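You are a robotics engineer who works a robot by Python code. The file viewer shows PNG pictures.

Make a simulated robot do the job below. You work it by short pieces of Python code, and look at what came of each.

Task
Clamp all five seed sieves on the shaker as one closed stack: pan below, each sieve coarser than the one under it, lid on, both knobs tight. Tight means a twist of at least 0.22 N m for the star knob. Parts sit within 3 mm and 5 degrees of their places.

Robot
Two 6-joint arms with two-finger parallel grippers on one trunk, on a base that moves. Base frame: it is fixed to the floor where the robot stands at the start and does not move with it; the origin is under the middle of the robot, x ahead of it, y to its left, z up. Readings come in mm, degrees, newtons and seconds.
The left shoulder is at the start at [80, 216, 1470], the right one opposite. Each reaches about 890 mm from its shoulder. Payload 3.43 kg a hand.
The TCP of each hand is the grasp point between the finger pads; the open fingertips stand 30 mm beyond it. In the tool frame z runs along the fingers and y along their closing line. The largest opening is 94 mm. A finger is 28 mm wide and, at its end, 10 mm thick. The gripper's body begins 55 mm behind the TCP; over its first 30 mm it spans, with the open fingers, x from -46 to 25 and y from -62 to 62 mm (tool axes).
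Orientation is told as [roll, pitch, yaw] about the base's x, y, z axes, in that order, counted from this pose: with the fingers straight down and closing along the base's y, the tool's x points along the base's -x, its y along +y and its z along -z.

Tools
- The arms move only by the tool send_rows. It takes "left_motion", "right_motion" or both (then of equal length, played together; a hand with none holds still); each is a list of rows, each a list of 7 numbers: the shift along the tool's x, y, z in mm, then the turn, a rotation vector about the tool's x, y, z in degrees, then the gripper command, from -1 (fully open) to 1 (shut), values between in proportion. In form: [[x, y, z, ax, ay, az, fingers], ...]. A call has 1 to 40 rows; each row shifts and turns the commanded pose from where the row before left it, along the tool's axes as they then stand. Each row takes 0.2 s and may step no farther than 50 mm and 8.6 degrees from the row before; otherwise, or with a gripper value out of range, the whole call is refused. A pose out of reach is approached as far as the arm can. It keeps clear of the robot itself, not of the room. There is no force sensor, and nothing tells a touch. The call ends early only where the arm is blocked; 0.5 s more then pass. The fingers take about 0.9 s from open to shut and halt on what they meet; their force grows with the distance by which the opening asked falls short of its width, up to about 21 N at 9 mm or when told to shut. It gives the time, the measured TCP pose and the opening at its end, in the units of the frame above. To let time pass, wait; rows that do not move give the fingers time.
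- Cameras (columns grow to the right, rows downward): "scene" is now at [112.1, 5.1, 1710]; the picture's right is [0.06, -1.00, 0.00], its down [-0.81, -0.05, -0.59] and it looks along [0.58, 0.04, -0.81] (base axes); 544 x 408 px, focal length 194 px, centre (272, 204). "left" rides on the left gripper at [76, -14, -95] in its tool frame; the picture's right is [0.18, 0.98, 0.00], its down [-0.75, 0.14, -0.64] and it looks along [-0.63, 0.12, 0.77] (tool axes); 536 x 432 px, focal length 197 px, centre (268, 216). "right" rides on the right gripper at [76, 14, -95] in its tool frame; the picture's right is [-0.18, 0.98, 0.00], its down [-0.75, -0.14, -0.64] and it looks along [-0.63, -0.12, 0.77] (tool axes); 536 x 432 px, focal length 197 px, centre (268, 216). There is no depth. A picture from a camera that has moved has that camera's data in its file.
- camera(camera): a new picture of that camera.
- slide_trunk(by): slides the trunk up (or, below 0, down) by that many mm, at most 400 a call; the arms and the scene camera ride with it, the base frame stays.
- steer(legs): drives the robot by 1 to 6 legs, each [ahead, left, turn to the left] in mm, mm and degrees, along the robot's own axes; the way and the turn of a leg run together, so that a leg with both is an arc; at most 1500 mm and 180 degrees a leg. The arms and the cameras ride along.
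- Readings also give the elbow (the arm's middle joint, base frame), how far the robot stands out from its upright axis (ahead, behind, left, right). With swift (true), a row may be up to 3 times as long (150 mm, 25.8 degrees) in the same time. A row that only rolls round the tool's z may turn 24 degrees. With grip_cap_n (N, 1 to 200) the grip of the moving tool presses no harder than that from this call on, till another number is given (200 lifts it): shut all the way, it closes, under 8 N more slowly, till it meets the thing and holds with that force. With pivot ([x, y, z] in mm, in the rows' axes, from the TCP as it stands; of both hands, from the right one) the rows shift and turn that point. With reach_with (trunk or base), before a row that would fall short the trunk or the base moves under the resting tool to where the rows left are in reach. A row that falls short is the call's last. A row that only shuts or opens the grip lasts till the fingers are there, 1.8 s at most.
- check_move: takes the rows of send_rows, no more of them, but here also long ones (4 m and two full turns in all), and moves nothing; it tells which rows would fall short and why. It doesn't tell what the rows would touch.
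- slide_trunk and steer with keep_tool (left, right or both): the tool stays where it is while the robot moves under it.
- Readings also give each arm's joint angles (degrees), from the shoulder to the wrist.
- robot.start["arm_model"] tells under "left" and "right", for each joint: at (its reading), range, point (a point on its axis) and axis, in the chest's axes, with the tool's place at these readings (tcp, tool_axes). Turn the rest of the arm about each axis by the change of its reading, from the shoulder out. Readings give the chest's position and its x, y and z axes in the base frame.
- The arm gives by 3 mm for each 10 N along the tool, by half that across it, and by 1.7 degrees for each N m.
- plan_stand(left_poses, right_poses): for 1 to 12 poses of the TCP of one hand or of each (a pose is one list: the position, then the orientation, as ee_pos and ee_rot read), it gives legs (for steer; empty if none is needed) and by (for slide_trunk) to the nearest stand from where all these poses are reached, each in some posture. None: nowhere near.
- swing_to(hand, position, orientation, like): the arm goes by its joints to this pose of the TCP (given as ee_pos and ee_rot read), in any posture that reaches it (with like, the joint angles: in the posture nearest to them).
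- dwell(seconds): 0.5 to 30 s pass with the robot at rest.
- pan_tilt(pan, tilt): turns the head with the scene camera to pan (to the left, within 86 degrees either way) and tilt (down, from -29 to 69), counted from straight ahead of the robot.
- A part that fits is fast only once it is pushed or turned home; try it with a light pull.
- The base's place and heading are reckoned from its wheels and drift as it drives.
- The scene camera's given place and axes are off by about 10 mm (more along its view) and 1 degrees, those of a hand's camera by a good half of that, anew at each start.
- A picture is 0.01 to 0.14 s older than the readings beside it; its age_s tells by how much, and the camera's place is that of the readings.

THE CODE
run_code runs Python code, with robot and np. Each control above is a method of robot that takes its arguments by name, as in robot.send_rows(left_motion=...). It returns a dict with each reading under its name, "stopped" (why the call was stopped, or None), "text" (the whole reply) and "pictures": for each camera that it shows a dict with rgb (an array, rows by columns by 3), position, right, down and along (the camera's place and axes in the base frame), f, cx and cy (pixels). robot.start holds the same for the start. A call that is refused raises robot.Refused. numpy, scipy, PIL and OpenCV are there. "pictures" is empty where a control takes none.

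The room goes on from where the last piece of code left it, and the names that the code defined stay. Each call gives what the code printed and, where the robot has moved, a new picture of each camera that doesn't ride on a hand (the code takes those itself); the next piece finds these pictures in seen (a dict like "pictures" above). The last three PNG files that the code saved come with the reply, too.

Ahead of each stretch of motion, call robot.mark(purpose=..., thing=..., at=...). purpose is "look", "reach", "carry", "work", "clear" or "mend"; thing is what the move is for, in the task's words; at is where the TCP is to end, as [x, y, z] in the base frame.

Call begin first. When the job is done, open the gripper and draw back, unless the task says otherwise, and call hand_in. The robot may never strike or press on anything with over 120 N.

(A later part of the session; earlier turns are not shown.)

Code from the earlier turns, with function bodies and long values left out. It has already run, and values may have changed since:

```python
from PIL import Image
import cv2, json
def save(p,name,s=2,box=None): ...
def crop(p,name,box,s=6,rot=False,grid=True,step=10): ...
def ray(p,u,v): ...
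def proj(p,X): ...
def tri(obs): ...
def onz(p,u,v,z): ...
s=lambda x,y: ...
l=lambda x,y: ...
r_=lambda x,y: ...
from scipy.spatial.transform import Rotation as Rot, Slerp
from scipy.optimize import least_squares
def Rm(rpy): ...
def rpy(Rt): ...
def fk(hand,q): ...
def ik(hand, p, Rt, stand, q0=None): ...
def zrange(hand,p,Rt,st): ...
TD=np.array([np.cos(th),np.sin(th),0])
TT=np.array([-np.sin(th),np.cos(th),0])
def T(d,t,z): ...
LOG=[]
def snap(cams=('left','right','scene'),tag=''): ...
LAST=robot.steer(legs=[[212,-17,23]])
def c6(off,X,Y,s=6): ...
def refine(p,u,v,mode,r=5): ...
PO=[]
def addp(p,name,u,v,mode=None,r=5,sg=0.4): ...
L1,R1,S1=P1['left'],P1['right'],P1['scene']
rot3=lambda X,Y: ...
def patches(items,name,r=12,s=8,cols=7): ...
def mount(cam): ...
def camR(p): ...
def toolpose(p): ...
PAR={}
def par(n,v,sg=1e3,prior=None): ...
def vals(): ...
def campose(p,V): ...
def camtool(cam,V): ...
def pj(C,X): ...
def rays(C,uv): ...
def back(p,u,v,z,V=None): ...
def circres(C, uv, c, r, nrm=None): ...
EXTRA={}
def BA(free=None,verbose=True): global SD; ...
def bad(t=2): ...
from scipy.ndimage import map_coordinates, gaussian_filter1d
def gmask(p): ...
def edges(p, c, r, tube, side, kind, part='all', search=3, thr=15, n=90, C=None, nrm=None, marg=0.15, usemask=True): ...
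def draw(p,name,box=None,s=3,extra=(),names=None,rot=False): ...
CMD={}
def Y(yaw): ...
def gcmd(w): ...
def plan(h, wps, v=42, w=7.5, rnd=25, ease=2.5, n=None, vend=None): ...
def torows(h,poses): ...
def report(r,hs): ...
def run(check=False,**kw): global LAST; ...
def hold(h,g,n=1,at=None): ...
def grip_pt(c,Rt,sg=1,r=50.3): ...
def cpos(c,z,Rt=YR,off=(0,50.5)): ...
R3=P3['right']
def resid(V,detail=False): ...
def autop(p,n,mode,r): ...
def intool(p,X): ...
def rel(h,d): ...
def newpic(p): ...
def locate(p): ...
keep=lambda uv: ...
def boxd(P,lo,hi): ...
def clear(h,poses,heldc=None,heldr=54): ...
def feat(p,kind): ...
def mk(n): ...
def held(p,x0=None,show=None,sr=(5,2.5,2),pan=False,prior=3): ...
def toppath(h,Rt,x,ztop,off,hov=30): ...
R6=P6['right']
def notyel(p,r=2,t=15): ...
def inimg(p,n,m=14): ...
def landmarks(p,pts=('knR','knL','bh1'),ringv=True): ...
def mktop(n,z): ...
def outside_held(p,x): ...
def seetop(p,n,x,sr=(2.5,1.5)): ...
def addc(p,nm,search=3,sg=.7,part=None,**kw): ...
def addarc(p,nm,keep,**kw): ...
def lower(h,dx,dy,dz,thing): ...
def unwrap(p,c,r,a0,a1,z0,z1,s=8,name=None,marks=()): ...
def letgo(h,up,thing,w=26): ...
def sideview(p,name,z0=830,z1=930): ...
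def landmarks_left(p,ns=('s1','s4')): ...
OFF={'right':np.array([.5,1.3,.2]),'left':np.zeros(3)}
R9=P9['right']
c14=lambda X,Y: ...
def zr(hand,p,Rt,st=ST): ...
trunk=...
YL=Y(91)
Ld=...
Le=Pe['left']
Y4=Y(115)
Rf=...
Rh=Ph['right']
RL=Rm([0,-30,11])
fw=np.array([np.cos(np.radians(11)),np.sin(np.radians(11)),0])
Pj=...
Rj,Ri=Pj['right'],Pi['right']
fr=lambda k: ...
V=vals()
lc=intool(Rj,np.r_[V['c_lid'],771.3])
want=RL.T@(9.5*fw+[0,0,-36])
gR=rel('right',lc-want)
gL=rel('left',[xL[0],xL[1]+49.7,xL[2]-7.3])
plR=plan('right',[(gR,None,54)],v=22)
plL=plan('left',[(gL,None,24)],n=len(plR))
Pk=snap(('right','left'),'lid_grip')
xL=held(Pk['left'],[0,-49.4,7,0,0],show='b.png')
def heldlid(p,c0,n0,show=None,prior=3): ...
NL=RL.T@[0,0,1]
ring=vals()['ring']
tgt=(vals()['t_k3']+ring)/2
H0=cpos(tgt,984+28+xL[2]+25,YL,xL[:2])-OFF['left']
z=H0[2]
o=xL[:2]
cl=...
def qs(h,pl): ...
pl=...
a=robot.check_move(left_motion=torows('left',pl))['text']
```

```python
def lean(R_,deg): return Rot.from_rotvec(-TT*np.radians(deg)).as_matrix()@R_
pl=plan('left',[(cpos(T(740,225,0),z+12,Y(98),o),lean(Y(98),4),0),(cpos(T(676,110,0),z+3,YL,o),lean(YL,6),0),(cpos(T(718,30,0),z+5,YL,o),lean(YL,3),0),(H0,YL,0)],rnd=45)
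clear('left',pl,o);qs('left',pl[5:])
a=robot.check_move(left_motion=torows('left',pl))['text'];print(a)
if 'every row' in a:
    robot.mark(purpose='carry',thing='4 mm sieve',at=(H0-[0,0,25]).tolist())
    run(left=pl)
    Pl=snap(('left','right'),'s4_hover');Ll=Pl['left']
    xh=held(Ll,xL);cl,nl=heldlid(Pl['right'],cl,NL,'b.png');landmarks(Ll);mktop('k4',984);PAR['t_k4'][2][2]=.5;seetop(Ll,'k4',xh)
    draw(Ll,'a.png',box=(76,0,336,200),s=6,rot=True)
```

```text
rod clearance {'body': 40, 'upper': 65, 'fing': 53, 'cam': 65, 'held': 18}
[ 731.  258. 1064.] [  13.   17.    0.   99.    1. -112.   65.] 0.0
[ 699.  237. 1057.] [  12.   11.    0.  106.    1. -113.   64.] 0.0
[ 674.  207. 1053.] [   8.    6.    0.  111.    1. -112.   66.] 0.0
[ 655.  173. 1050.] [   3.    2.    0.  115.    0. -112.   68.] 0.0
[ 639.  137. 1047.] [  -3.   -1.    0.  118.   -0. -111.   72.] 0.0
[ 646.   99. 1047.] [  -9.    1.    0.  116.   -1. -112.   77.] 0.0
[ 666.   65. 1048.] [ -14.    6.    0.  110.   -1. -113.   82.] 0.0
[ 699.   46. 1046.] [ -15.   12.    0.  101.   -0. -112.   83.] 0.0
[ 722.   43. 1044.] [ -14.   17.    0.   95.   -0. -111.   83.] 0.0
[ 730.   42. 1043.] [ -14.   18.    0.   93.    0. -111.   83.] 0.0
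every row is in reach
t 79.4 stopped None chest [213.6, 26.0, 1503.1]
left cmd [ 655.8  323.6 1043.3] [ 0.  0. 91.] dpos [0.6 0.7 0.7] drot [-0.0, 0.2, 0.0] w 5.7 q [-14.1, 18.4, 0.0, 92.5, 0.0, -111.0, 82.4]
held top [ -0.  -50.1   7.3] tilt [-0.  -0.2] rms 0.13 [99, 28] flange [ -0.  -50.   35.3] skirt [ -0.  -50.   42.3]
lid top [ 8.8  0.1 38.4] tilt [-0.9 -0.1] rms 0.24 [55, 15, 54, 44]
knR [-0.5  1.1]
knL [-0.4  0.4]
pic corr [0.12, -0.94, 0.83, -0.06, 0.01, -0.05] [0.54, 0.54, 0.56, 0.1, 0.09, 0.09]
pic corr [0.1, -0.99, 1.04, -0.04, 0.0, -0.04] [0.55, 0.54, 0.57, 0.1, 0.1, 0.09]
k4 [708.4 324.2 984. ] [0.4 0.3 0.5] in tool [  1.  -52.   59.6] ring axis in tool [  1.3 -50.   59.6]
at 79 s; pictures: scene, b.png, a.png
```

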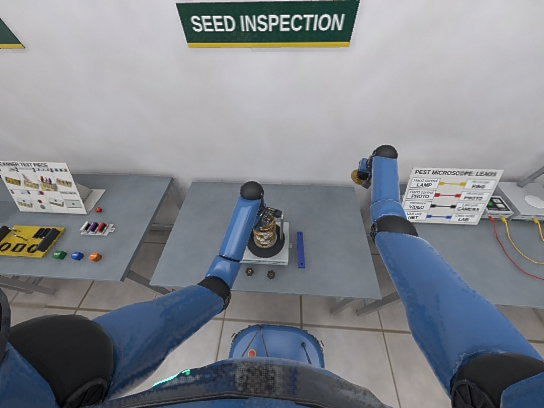

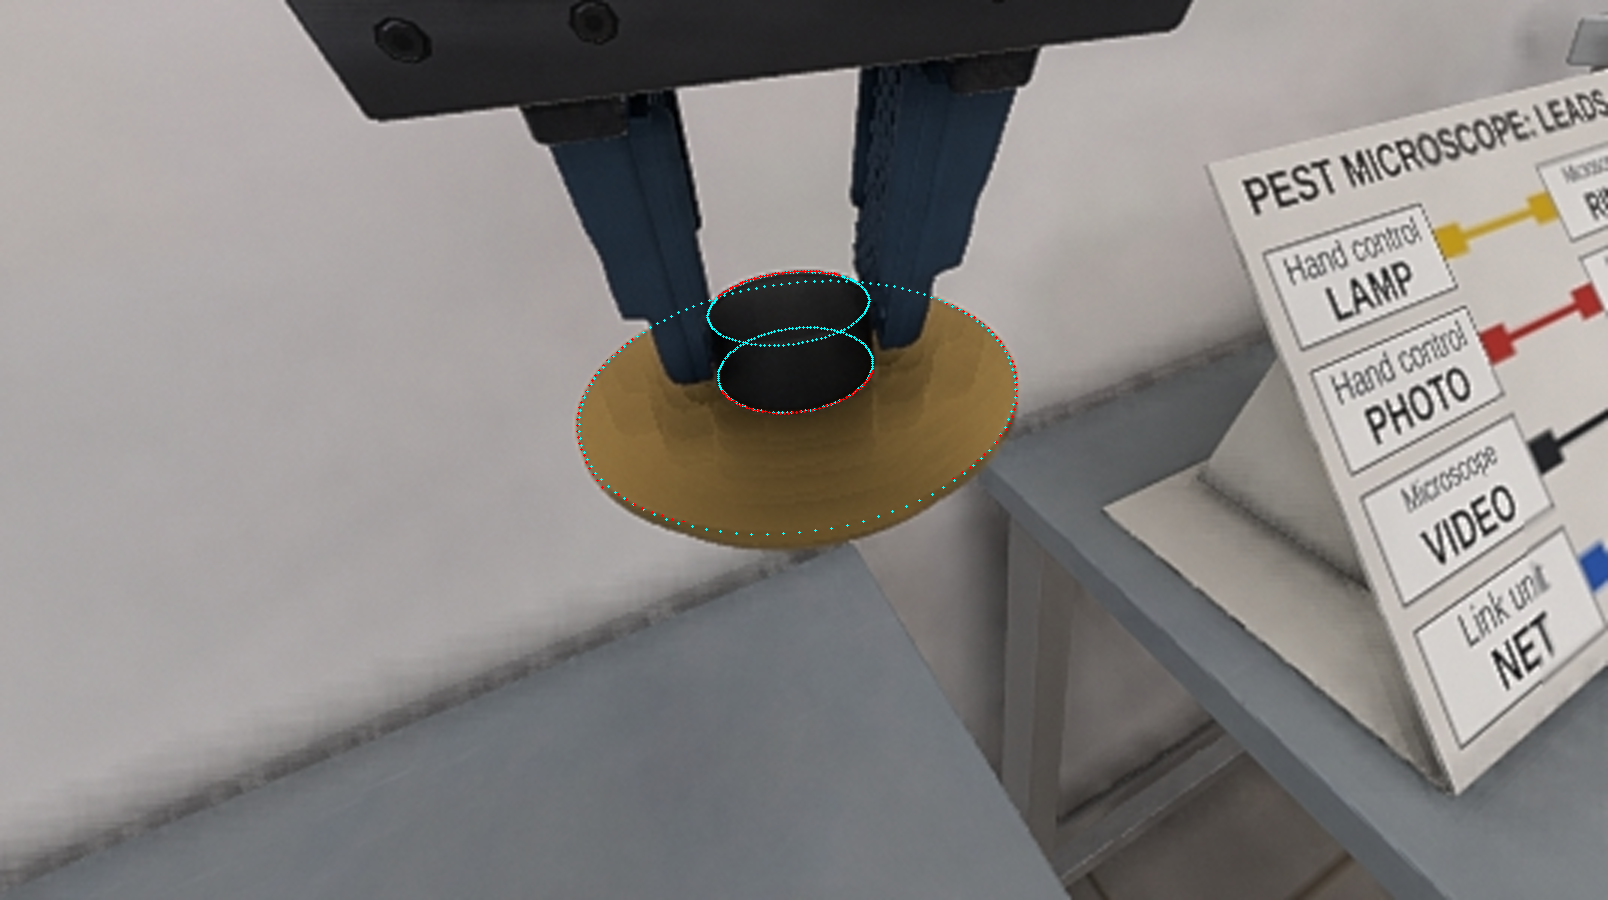

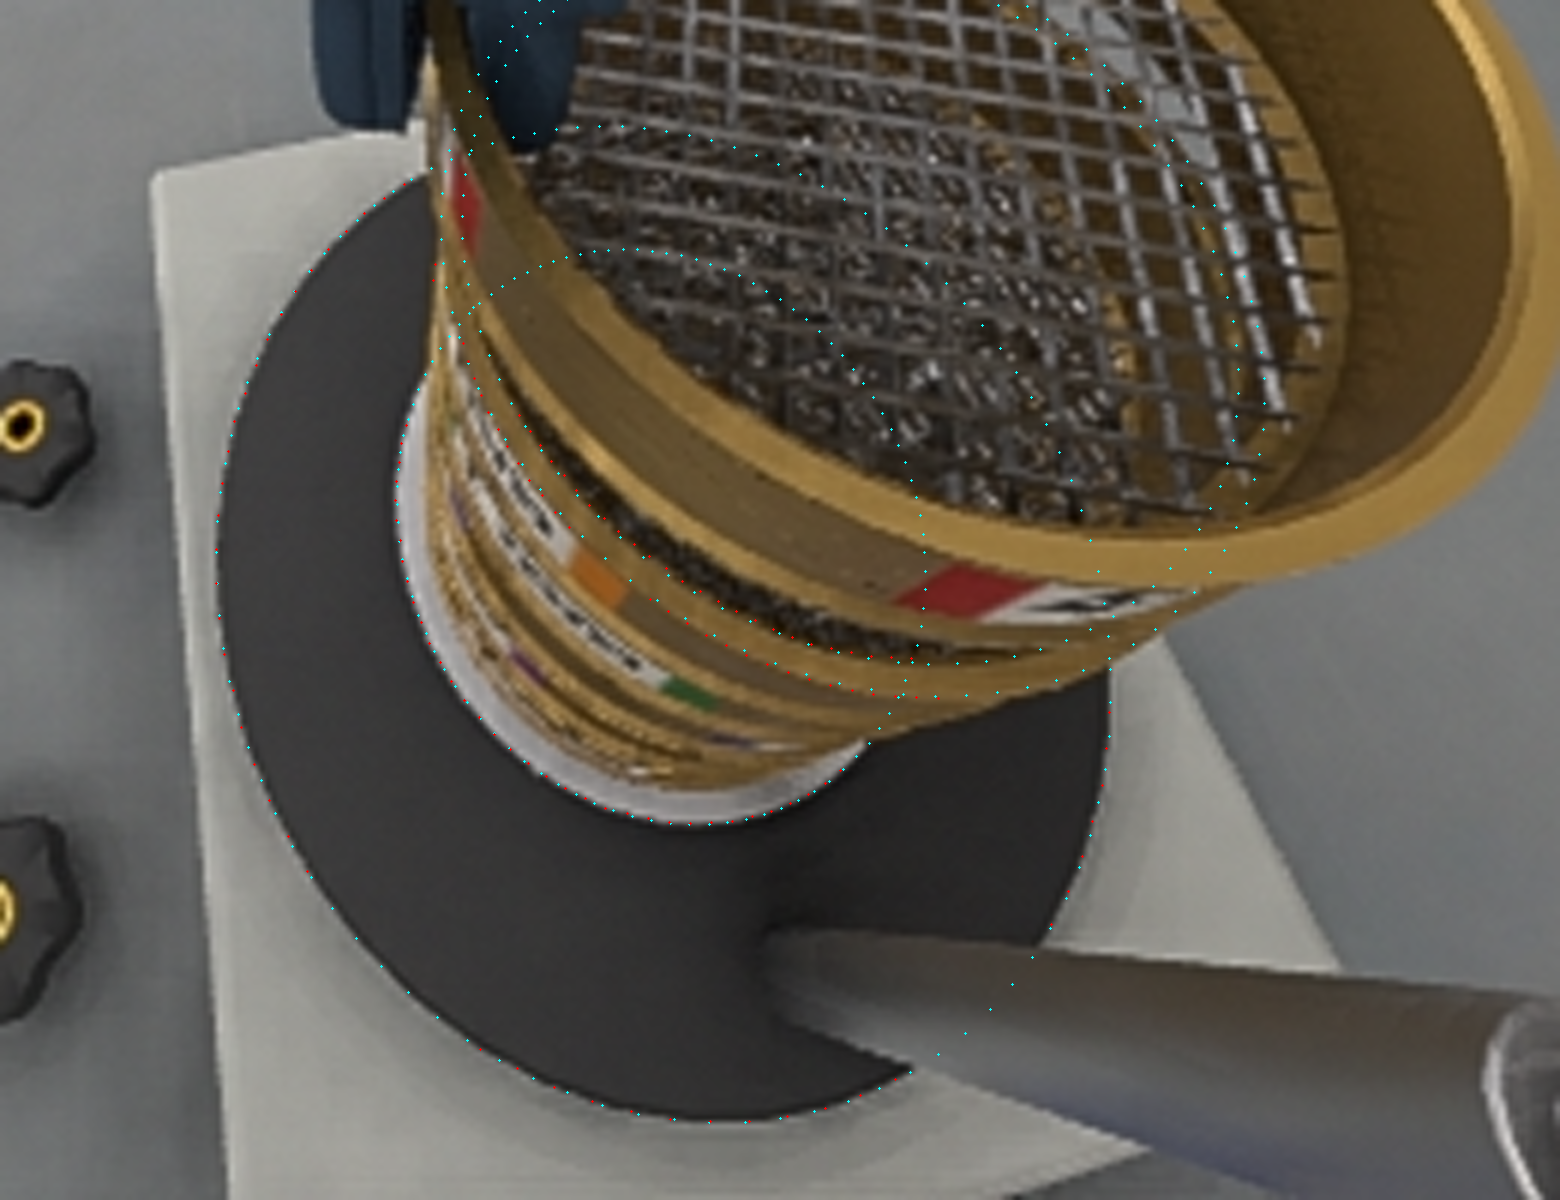

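```python
lower('left',1.1,-1.3,25,'4 mm sieve')
Pm=snap(('left','right','scene'),'s4_set');Lm=Pm['left']
xs=held(Lm,xh,show='b.png');landmarks(Lm);print('below top in tool',intool(Lm,vals()['t_k4']),intool(Lm,vals()['ring']))
```

```text
t 80.6 stopped None chest [213.7, 26.1, 1503.1]
left cmd [ 657.1  322.5 1018.3] [ 0.  0. 91.] dpos [2.5 2.6 0.5] drot [-0.0, 0.1, 0.0] w 5.7 q [-14.3, 17.7, 0.0, 88.8, 0.0, -106.6, 82.6]
held top [  0. -50.   7.] tilt [-0.2 -0.1] rms 0.15 [101, 28] flange [  0.1 -49.9  35. ] skirt [  0.1 -49.9  42. ]
knR [0.3 0.2]
knL [0.2 0.2]
pic corr [0.33, -0.47, 0.2, 0.0, -0.02, -0.06] [0.51, 0.5, 0.53, 0.1, 0.1, 0.09]
pic corr [0.31, -0.51, 0.34, 0.01, -0.03, -0.06] [0.51, 0.5, 0.51, 0.1, 0.1, 0.09]
below top in tool [ -0.1 -50.   35.4] [  0.3 -48.2 175.8]
at 81 s; pictures: scene, b.png
```

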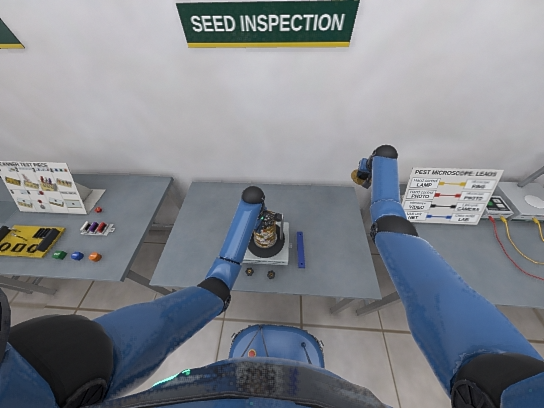

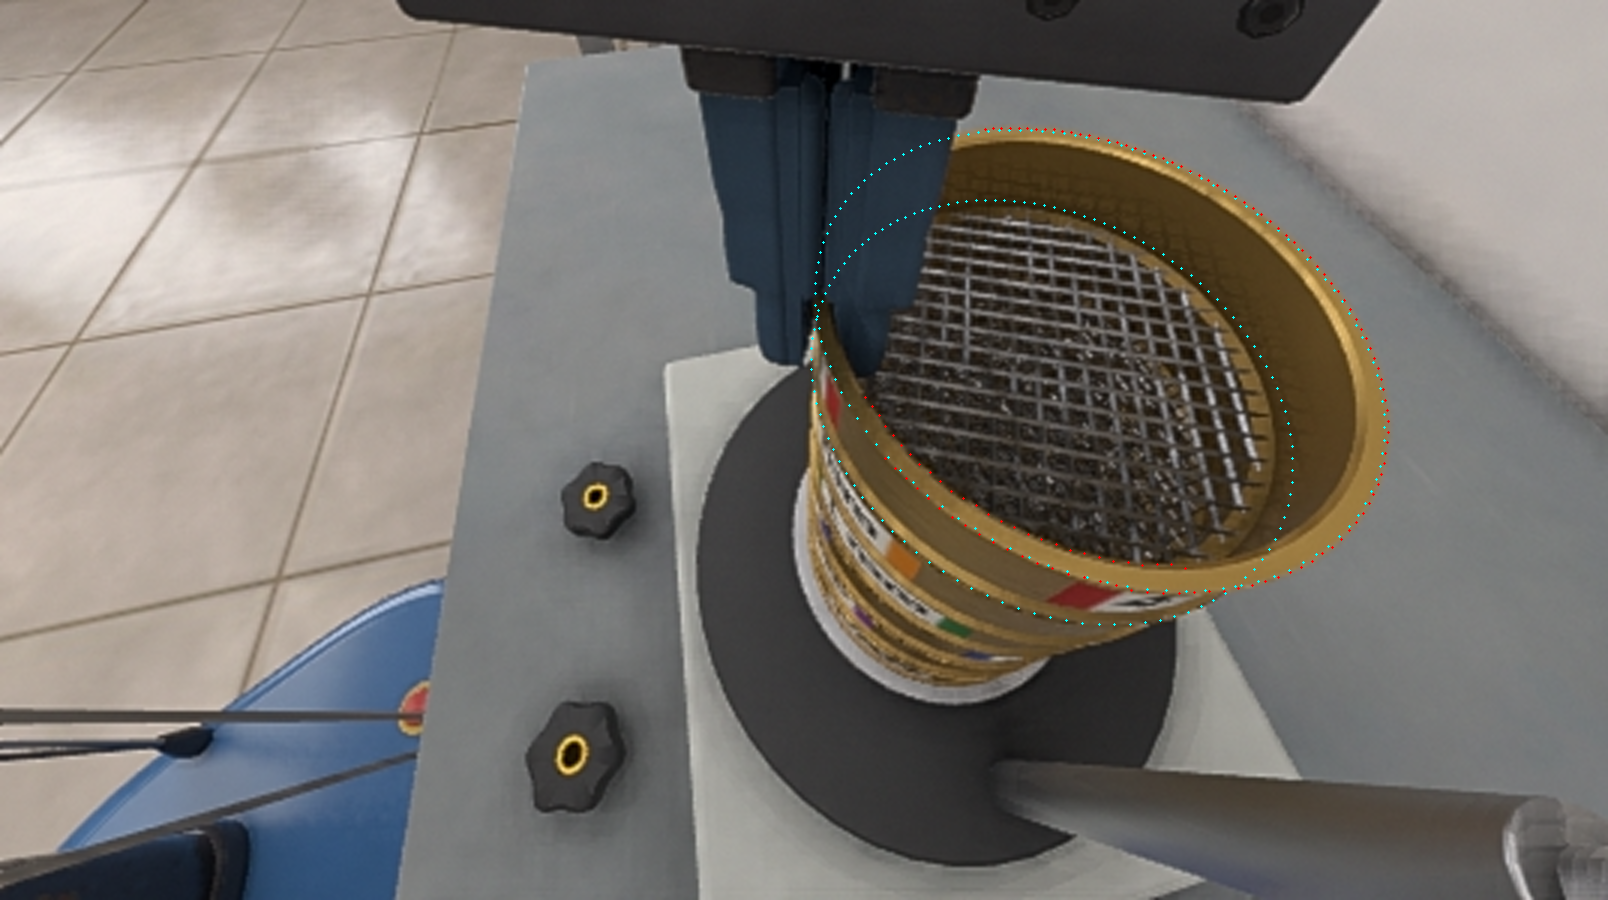

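```python
robot.mark(purpose='clear',thing='4 mm sieve',at=T(630,290,1050).tolist())
p0=rel('left',[0,1.3,-.4])
run(left=[(p0,YL,0),(p0,YL,26)])
RP=Rm([0,-25,-15])
plL=plan('left',[(p0+[0,0,42],YL,26),(T(675,60,1060),lean(Y(85),10),40),(T(650,190,1055),Rm([0,-15,40]),70),(T(640,290,1050),RP,94)],rnd=40,w=8)
RL2=Rm([0,-30,30]);OFF['right']=np.array([1,.7,0])
HL=np.r_[ring[:2]+[.8,.2],1012+4+25]-RL2@cl-OFF['right']
plR=plan('right',[(T(860,-230,1138),Rm([0,-30,20]),0),(T(785,-40,1140),RL2,0),(HL+[0,0,45],RL2,0),(HL,RL2,0)],rnd=40,vend=3)
plR=hold('right',0,4)+plR
clear('left',plL);clear('right',plR);print(len(plL),len(plR),[round(np.linalg.norm(a[0]-b[0])) for a,b in zip(plL,plR)])
print([(round(np.linalg.norm((p+R_@cl-vals()['p_rodR'])[:2])),round((p+R_@cl)[2]-13-1062)) for p,R_,g in plR[-10:]])
print([np.round(q[0]-p0) for q in plL[:4]])
n=max(len(plL),len(plR));plL+=plL[-1:]*(n-len(plL));plR+=plR[-1:]*(n-len(plR))
a=robot.check_move(right_motion=torows('right',plR),left_motion=torows('left',plL))['text'];print(a)
```

```text
t 81.4 stopped None chest [213.5, 25.9, 1503.1]
left cmd [ 655.8  322.5 1018.7] [ 0.  0. 91.] dpos [0.7 0.5 2.5] drot [-0.0, 0.1, 0.0] w 26.2 q [-14.4, 17.5, 0.0, 89.3, 0.0, -106.8, 82.7]
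rod clearance {'body': 26, 'upper': 46, 'fing': 54, 'cam': 49}
rod clearance {'body': 67, 'upper': 98, 'fing': 39, 'cam': 114}
18 20 [540, 539, 565, 592, 605, 601, 582, 564, 545, 523, 496, 469, 442, 415, 389, 362, 329, 305]
[(195, 24), (155, 26), (115, 26), (75, 27), (40, 27), (31, 25), (59, 16), (80, -7), (82, -27), (82, -34)]
[array([-0., -0.,  8.]), array([-4., -0., 31.]), array([-39.,  -2.,  42.]), array([-65.,   8.,  41.])]
every row is in reach
at 81 s; pictures: scene
```

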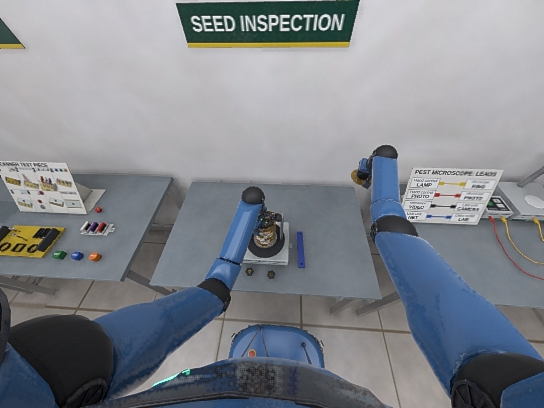

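```python
robot.mark(purpose='carry',thing='lid',at=(HL-[0,0,25]).tolist())
run(left=plL,right=plR)
Pn=snap(('left','right'),'lid_hover');Rn,Ln=Pn['right'],Pn['left']
cl,nl=heldlid(Rn,cl,NL)
mktop('k5',1012);PAR['t_k5'][0][:2]=PAR['t_k5'][1][:2]=[707.7,324.1]
draw(Rn,'a.png',box=(0,0,536,432),s=3,rot=True,names=['k5_to','plat_d'],extra=[(vals()['p_'+k],3) for k in('rodR','rodL','shR')])
draw(Ln,'b.png',box=(0,0,536,432),s=3,rot=True,names=['k5_to','plat_d'],extra=[(vals()['p_'+k],3) for k in('rodR','rodL','shR')])
```

```text
t 85.9 stopped None chest [213.3, 26.4, 1503.1]
left cmd [ 475.8  517.  1050. ] [  0. -25. -15.] dpos [1.7 2.1 0.3] drot [-0.19, 0.36, 0.07] w 93.9 q [33.4, 0.3, 0.0, 113.9, 24.2, -104.6, -62.8]
right cmd [ 696.2  317.5 1078.7] [  0. -30.  30.] dpos [ 0.7  1.5 -1.4] drot [0.12, -0.04, -0.25] w 38.4 q [-37.0, 20.6, 0.0, 90.2, -14.4, -84.3, 27.9]
lid top [ 8.9  0.1 38.2] tilt [-0.6 -0.1] rms 0.22 [55, 14, 54, 45]
at 86 s; pictures: scene, a.png, b.png
```

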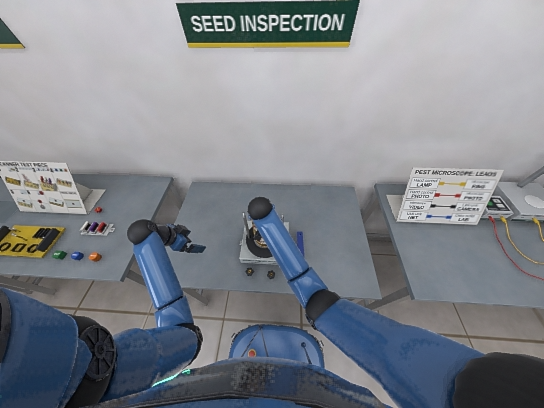

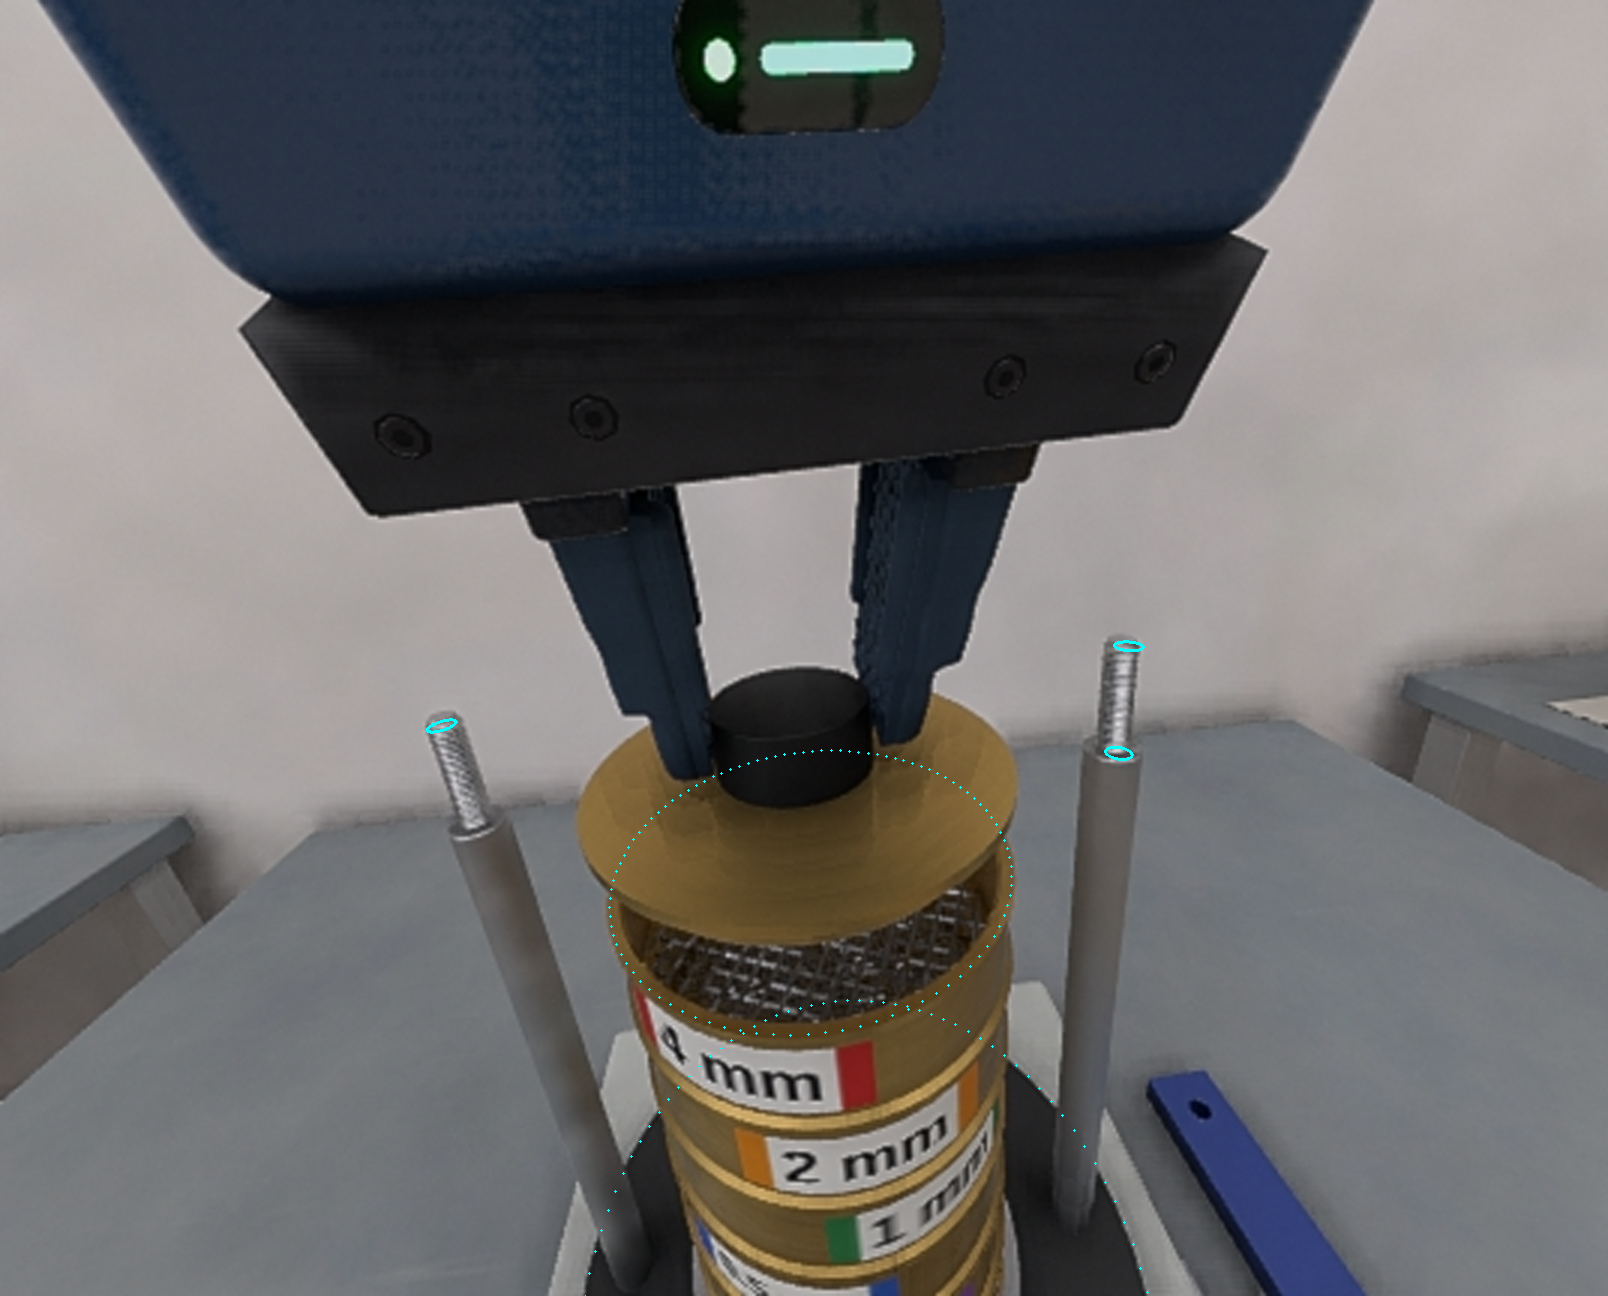

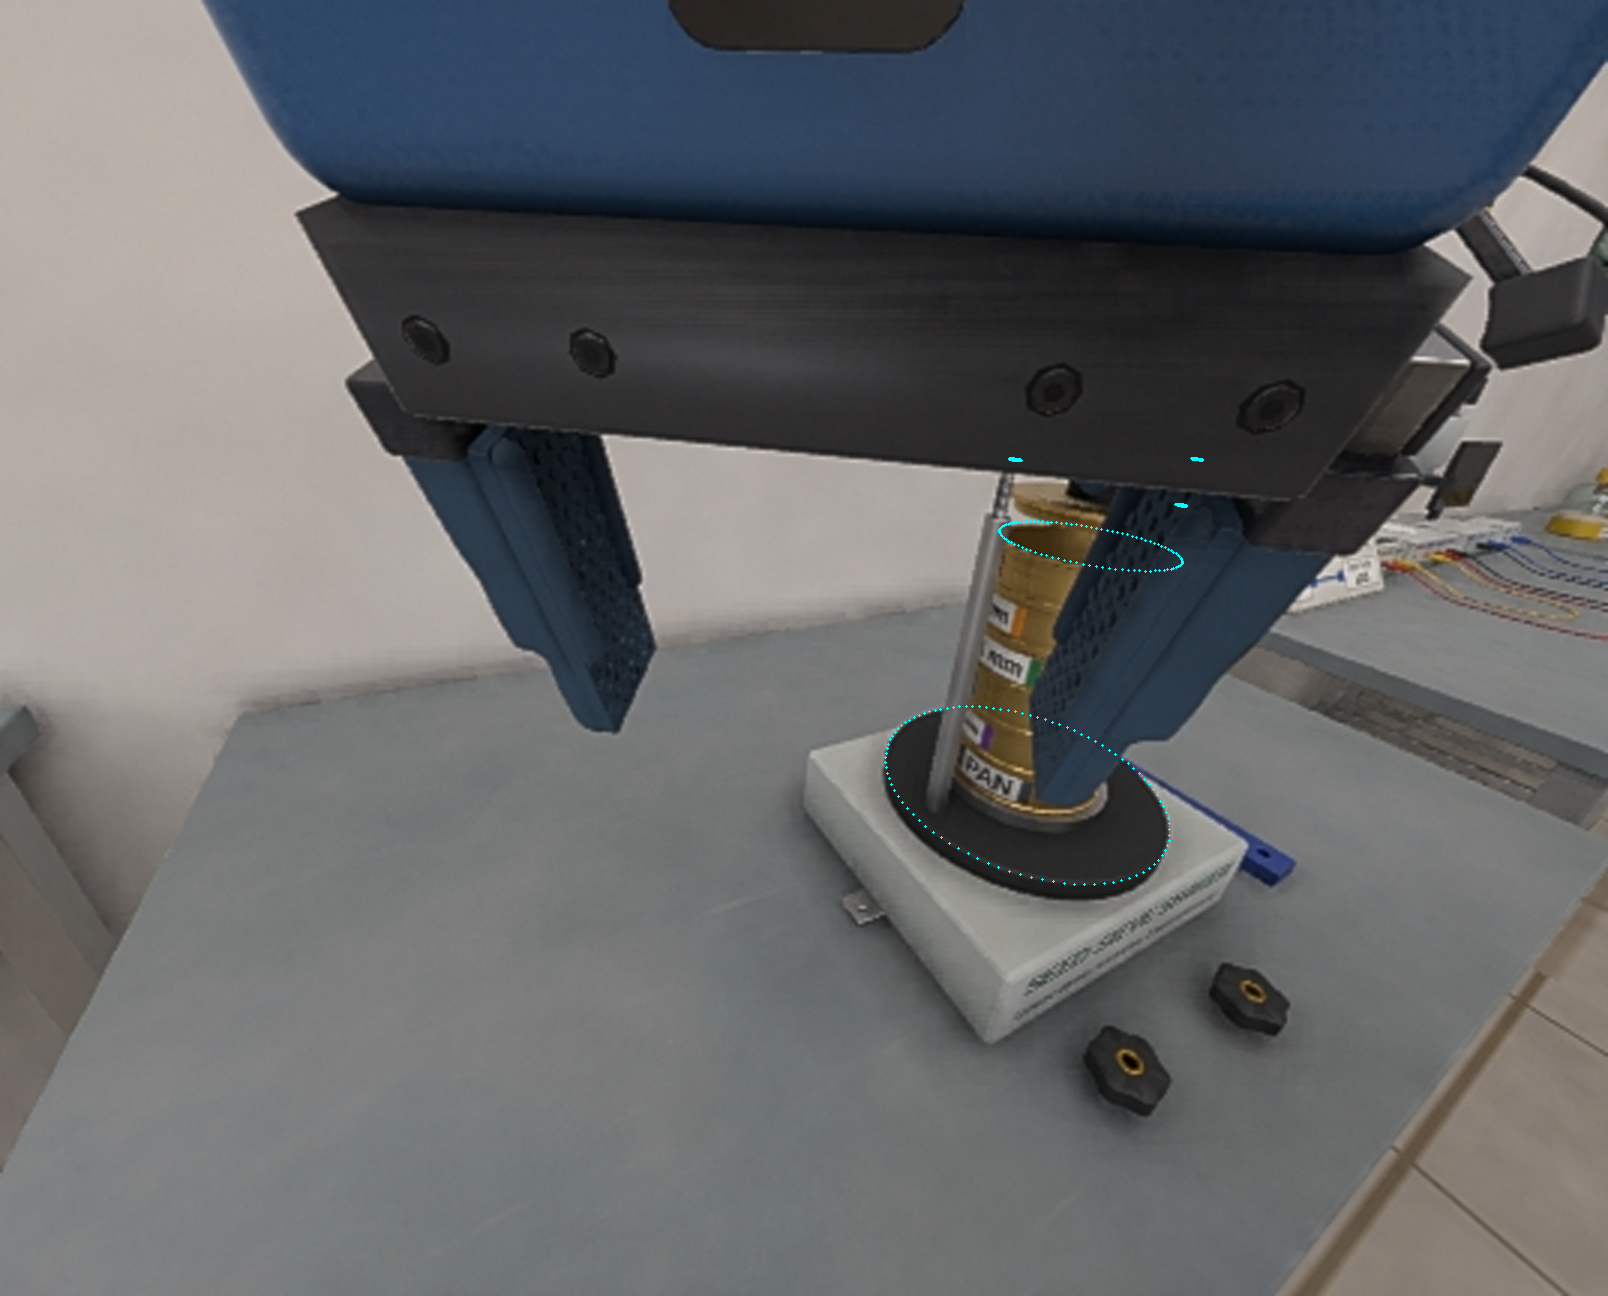

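```python
def rodedges(p,c,r,z0,z1,search=2.5,thr=12,step=5,C=None,usemask=True):
    C=C or campose(p,vals());v=(C[0]-np.r_[c[:2],0])[:2];D=np.linalg.norm(v);v/=D;t=np.array([-v[1],v[0]]);out=[]
    im=p['rgb'].astype(float);F=im.mean(2);M=gmask(p);H,W=F.shape;ss=np.arange(-search-2,search+2.01,.25);Yl=feat(p,'yel')
    for sg in (1,-1):
        xy=c[:2]+r*(v*r/D+sg*t*np.sqrt(1-(r/D)**2))
        for z in np.arange(z0,z1,step):
            X=np.r_[xy,z]
            if (X-C[0])@C[1][:,2]<25: continue
            U=pj(C,X)[0];Tn=pj(C,X+[0,0,.1])[0]-U;Tn/=np.linalg.norm(Tn);N=np.array([Tn[1],-Tn[0]]);q=U+ss[:,None]*N
            if q[:,0].min()<3 or q[:,1].min()<3 or q[:,0].max()>W-4 or q[:,1].max()>H-4: continue
            pr=np.mean([map_coordinates(F,[(q+k*Tn)[:,1],(q+k*Tn)[:,0]],order=1) for k in (-1.5,-.7,0,.7,1.5)],0)
            g=np.abs(gaussian_filter1d(pr,2.5,order=1));j=np.argmax(g[8:-8])+8
            if j<=8 or j>=len(g)-9 or abs(pr[j-5]-pr[j+5])<thr: continue
            ii,jj=np.round(q[:,1]).astype(int),np.round(q[:,0]).astype(int)
            if (usemask and M[ii,jj].any()) or Yl[ii,jj].max()>25: continue
            dj=.5*(g[j-1]-g[j+1])/(g[j-1]-2*g[j]+g[j+1]);out.append(U+(ss[j]+.25*dj)*N)
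    return np.array(out).reshape(-1,2)
RO=[];par('rodr',[6.,3.],1)
def rodres(C,uv,c,r):
    D=rays(C,uv);h=np.linalg.norm(D[:,:2],axis=1);w=c[:2]-C[0][:2];d=np.abs(D[:,0]*w[1]-D[:,1]*w[0])/h;L_=(D[:,:2]@w)/h/h
    return (d-r)*197/L_
def rodfn(V):
    Cs={};o=[np.zeros(0)]
    for i,n,k,uv,s_ in RO:
        if i not in Cs: Cs[i]=campose(LOG[i],V)
        o.append(rodres(Cs[i],uv,V['p_'+n],V['rodr'][k])/s_)
    return np.concatenate(o)
EXTRA['rods']=rodfn
EXTRA['mid']=lambda V:((V['p_rodR']+V['p_rodL'])[:2]/2-V['ring'][:2])/.7
def addrod(p,n,z0,z1,k=0,sg=.9,**kw):
    uv=rodedges(p,vals()['p_'+n],vals()['rodr'][k],z0,z1,**kw);RO[:]=[o for o in RO if o[:3]!=(p['id'],n,k)]
    if len(uv)>3: RO.append((p['id'],n,k,uv,sg))
newpic(Rn);newpic(Ln)
PO[:]=[o for o in PO if not(o[1] in('rodR','rodL','shR') and LOG[o[0]]['cam']=='scene')]
RV=[(R3,'rodL'),(R6,'rodL'),(R9,'rodL'),(Rf,'rodL'),(Rh,'rodL'),(Ld,'rodR'),(Le,'rodR'),(Ll,'rodR'),(Lm,'rodR'),(Rn,'rodL'),(Rn,'rodR'),(L1,'rodL'),(R1,'rodR'),(R1,'rodL'),(Ln,'rodL')]
for sr in (6,3,2):
    for p,n in RV: addrod(p,n,860,1025,search=sr,step=7)
    BA(lambda k:k in('p_rodR','p_rodL','p_shR','rodr'),verbose=False)
print(vals()['p_rodR'],vals()['p_rodL'],vals()['rodr'],[(o[0],len(o[3])) for o in RO])
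crop(Rn,'a.png',(140,160,190,230),14);crop(Rn,'b.png',(355,135,410,205),14)
```

```text
[ 738.6  248.6 1062.4] [ 673.6  399.3 1062.4] [6.9 3. ] [(8, 12), (14, 23), (20, 26), (36, 42), (37, 36), (30, 33), (32, 21), (45, 41), (47, 38), (51, 44), (51, 45), (3, 28), (4, 6), (4, 7), (50, 28)]
at 86 s; pictures: a.png, b.png
```

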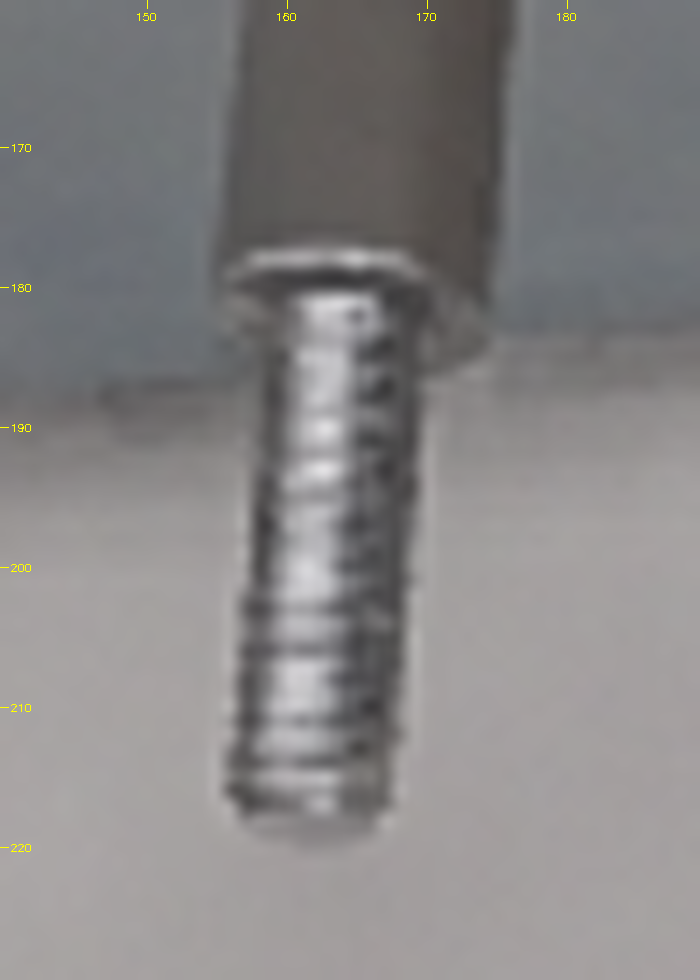

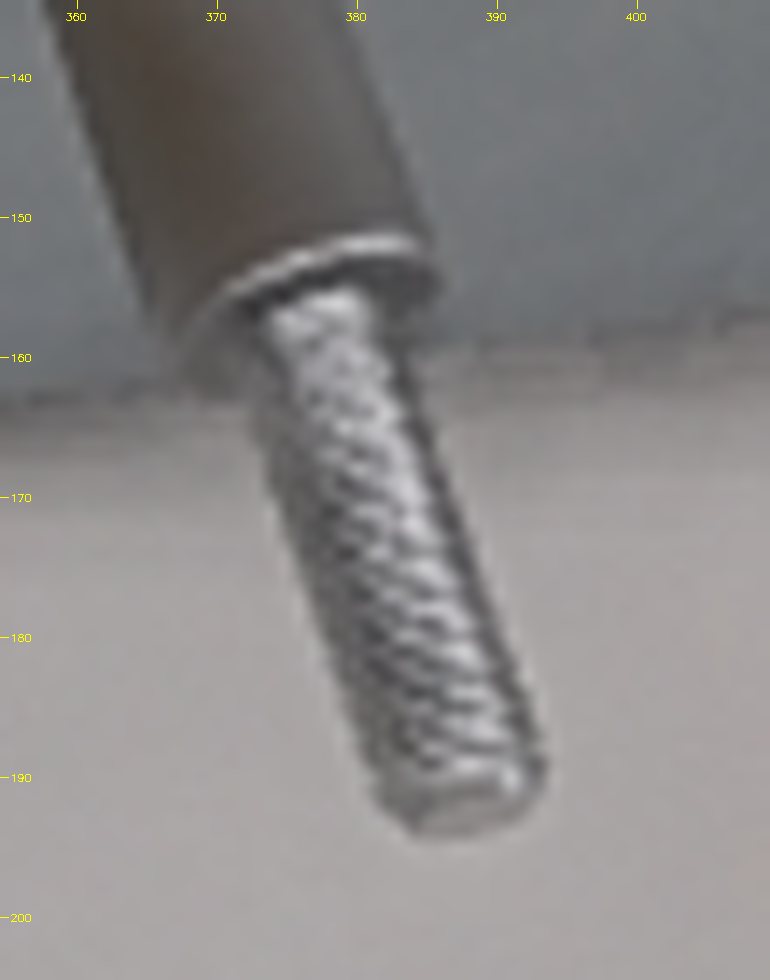

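```python
par('p_shL',np.r_[vals()['p_rodL'][:2],1033]);EXTRA['shL']=lambda V:np.r_[(V['p_shL']-V['p_rodL'])[:2],V['p_shL'][2]-V['p_shR'][2]]/.2
addp(Rn,'rodR',161.6,218,sg=.5);addp(Rn,'shR',164.4,181.7,sg=.5);addp(Rn,'rodL',387.4,192.3,sg=.5);addp(Rn,'shL',376.3,157.2,sg=.5)
PAR['rodr'][0][1]=PAR['rodr'][1][1]=4
autop(Rn,'bh2','hole',7);autop(Ln,'knR','brass',7);autop(Ln,'knL','brass',8);autop(Ln,'bh1','hole',3)
addarc(Ln,'plat_d',notyel(Ln),thr=35,search=2,marg=.05);addarc(Rn,'plat_d',notyel(Rn),thr=35,search=2,marg=.05)
PAR['t_k5'][2][2]=.6
def outside_lid(p,c,n):
    C=camtool(p['cam'],vals());return lambda uv:circres(C,uv,c-4*n,52.4,n)[0]>2
for sr in (3,2):
    addarc(Rn,'k5_to',outside_lid(Rn,cl,nl),thr=12,search=sr,part='all',n=150);addarc(Rn,'k5_ti',outside_lid(Rn,cl,nl),thr=14,search=sr,marg=.05,n=150)
    for n in('rodR','rodL'): addrod(Rn,n,1037,1060,k=1,search=sr,step=2)
    BA(lambda k:k in('t_k5','pic%d'%Rn['id'],'p_rodR','p_rodL','p_shR','p_shL','rodr'),verbose=False)
import time;t0=time.time()
BA(verbose=False);print(time.time()-t0);bad(1.2);V=vals()
print({k:(np.round(V[k],1).tolist(),np.round(SD[k],1).tolist()) for k in V if k[:2] in('t_','m_') or k in['p_rodR','p_rodL','p_shR','p_bh1','p_bh2','p_knR','p_knL','ring','rodr','rim','tz','lid','pic%d'%Rn['id']]})
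cl,nl=heldlid(Rn,cl,NL)
Rc=CMD['right'][1]
print('top',Rc@(intool(Rn,V['t_k5'])-cl),'rodmid',Rc@(intool(Rn,(V['p_rodR']+V['p_rodL'])/2)-cl),'lid n',Rc@nl)
draw(Rn,'a.png',box=(130,0,410,240),s=5,rot=True,extra=[(vals()['p_'+k],4) for k in('rodR','rodL','shR','shL')])
```

```text
bh2 [-0.1  0.1]
knR [ 0.  -0.5]
knL [ 0.2 -0.3]
bh1 [-0.2 -0.3]
66.29399371147156
('g', 'left', 'cc', 1) [0.2 1.9]
('c', 6, 's05_to') [0.6 2.1 1.8 1.1 1. ]
{'m_left': ([5.4, -3.6, 3.1, 0.0, 0.0, 0.5, -0.2, -0.2], [0.2, 0.4, 0.5, 0.1, 0.1, 0.1, 0.2, 0.1]), 'm_right': ([-3.6, -4.2, -3.2, -0.2, -0.1, 0.5, -0.1, -0.1], [0.2, 0.4, 0.5, 0.1, 0.1, 0.1, 0.2, 0.1]), 'm_scene': ([4.4, -2.3, 10.2, 0.8, -1.3, -0.1, -0.0, -0.0], [4.8, 5.5, 4.5, 0.3, 0.3, 0.2, 0.3, 0.3]), 'p_rodL': ([673.3, 399.4, 1063.2], [0.4, 0.3, 0.6]), 'p_bh2': ([834.5, 181.4, 774.2], [0.6, 0.6, 0.8]), 'p_bh1': ([686.5, 111.0, 774.2], [0.5, 0.5, 0.7]), 'p_rodR': ([738.2, 248.9, 1063.1], [0.5, 0.3, 0.6]), 'p_knL': ([535.9, 324.5, 781.8], [0.4, 0.3, 0.7]), 'p_knR': ([570.4, 223.2, 781.8], [0.4, 0.4, 0.6]), 'p_shR': ([738.1, 248.8, 1033.4], [0.6, 0.4, 0.6]), 'tz': ([758.6], [2.6]), 'ring': ([705.8, 324.1, 844.3], [0.3, 0.3, 0.6]), 'rim': ([52.3, 49.5, 795.7, 53.1, 769.8], [0.1, 0.1, 0.6, 0.4, 0.7]), 't_k0': ([705.2, 324.4, 870.9], [0.3, 0.3, 0.4]), 't_k1': ([707.2, 324.3, 899.0], [0.4, 0.3, 0.4]), 'lid': ([52.1, 771.3, 19.4, 789.4, 772.2], [0.3, 0.9, 0.2, 0.9, 0.9]), 't_k2': ([707.4, 324.8, 927.6], [0.4, 0.4, 0.4]), 't_k3': ([707.3, 325.4, 955.8], [0.4, 0.4, 0.5]), 't_k4': ([708.0, 324.6, 984.0], [0.4, 0.4, 0.5]), 't_k5': ([706.3, 323.7, 1011.8], [0.4, 0.3, 0.5]), 'rodr': ([7.0, 3.4], [0.1, 0.1]), 'pic51': ([-0.3, 0.2, -0.5, -0.0, -0.1, 0.0], [0.4, 0.4, 0.4, 0.1, 0.1, 0.1])}
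lid top [ 9.3  0.1 37.8] tilt [-0.6 -0.1] rms 0.23 [55, 14, 54, 45]
top [  1.4   0.1 -28.9] rodmid [ 1.   0.7 22.5] lid n [-0. -0.  1.]
at 86 s; pictures: a.png
```

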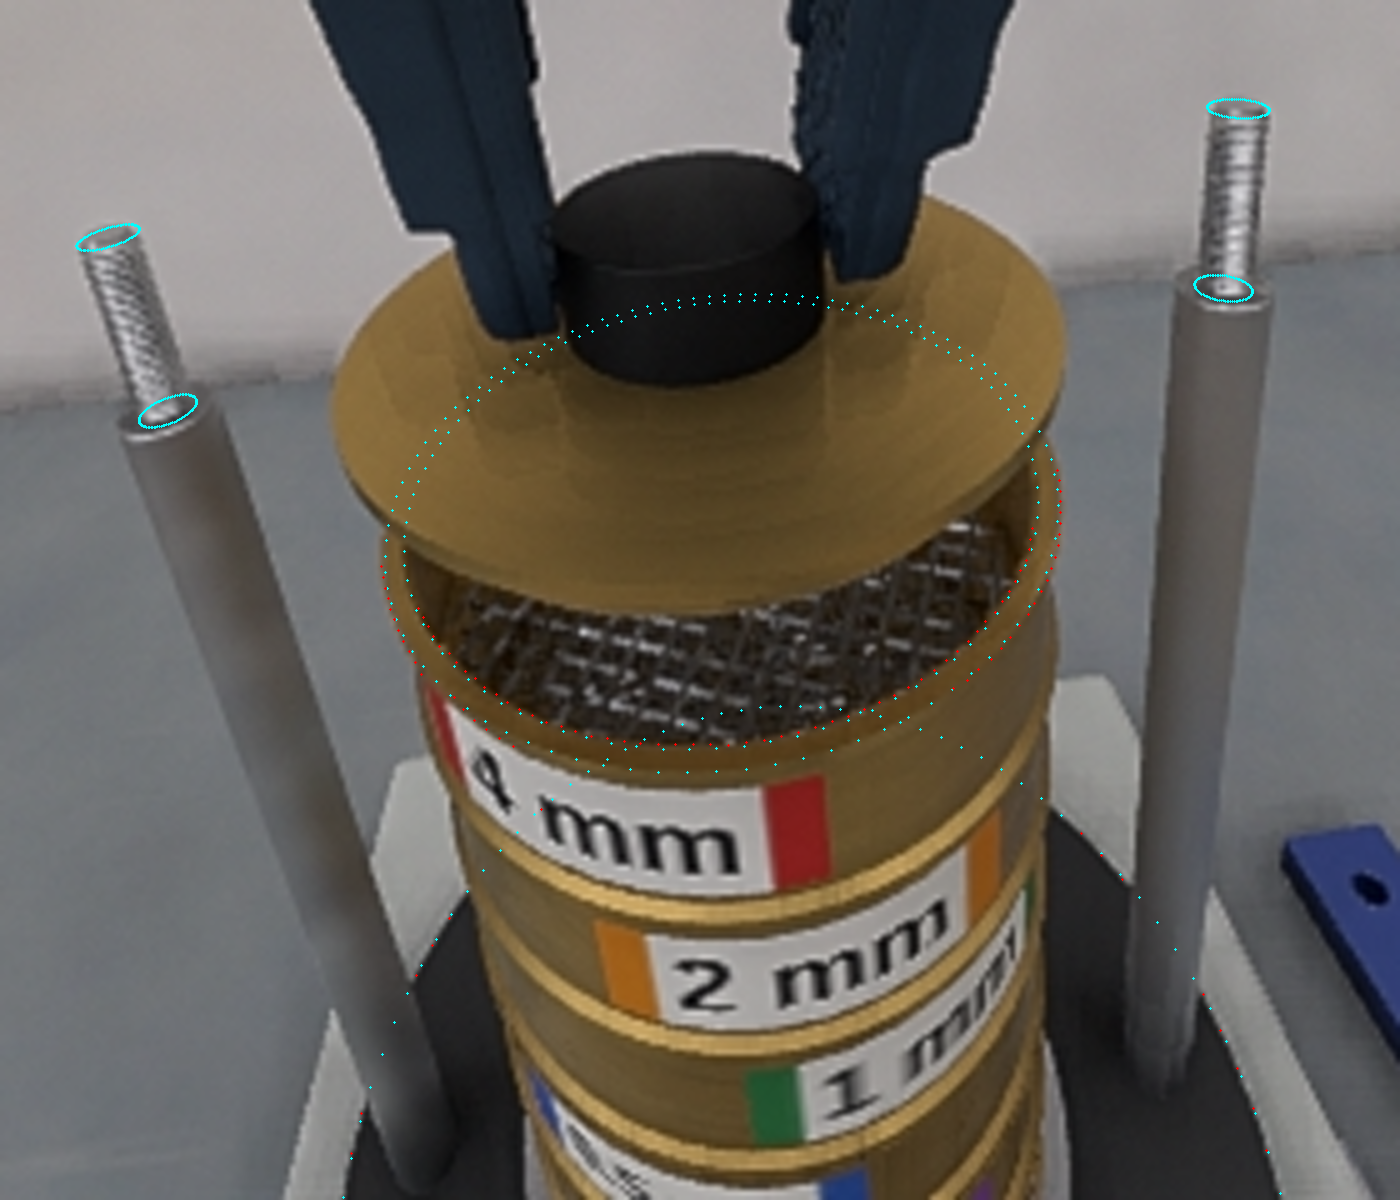

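```python
p0=CMD['right'][0];d=np.array([1.2,.3,0])
robot.mark(purpose='carry',thing='lid',at=(p0+d-[0,0,25]).tolist())
run(right=plan('right',[(p0+d-[0,0,11],None,None),(p0+d-[0,0,27.5],None,None)],v=11,rnd=6,ease=1.5,vend=2.5))
Po=snap(('left','right'),'lid_set');Ro=Po['right']
cl2,nl2=heldlid(Ro,cl,NL,'b.png')
def locrods(p,z1=1028,extra=()):
    newpic(p)
    for sr in (4,2):
        for n in('rodR','rodL'): addrod(p,n,860,z1,search=sr,step=5)
        locate(p)
newpic(Ro)
V=vals();C=campose(Ro,V)
patches([(Ro,k,*pj(C,V['p_'+k])[0]) for k in('rodR','shR','rodL','shL')],'a.png',r=14,s=10,cols=4)
crop(Po['left'],'c.png',(130,150,260,290),9,rot=True)
```

```text
t 87.2 stopped None chest [213.1, 26.1, 1503.2]
right cmd [ 697.4  317.8 1051.2] [  0. -30.  30.] dpos [-1.   0.6  1.5] drot [-0.02, -0.13, -0.05] w 38.4 q [-37.1, 19.9, 0.0, 86.6, -14.8, -80.0, 29.0]
lid top [ 9.4  0.  37.6] tilt [-0.5 -0.1] rms 0.23 [55, 13, 54, 45]
at 87 s; pictures: scene, b.png, a.png, c.png
```

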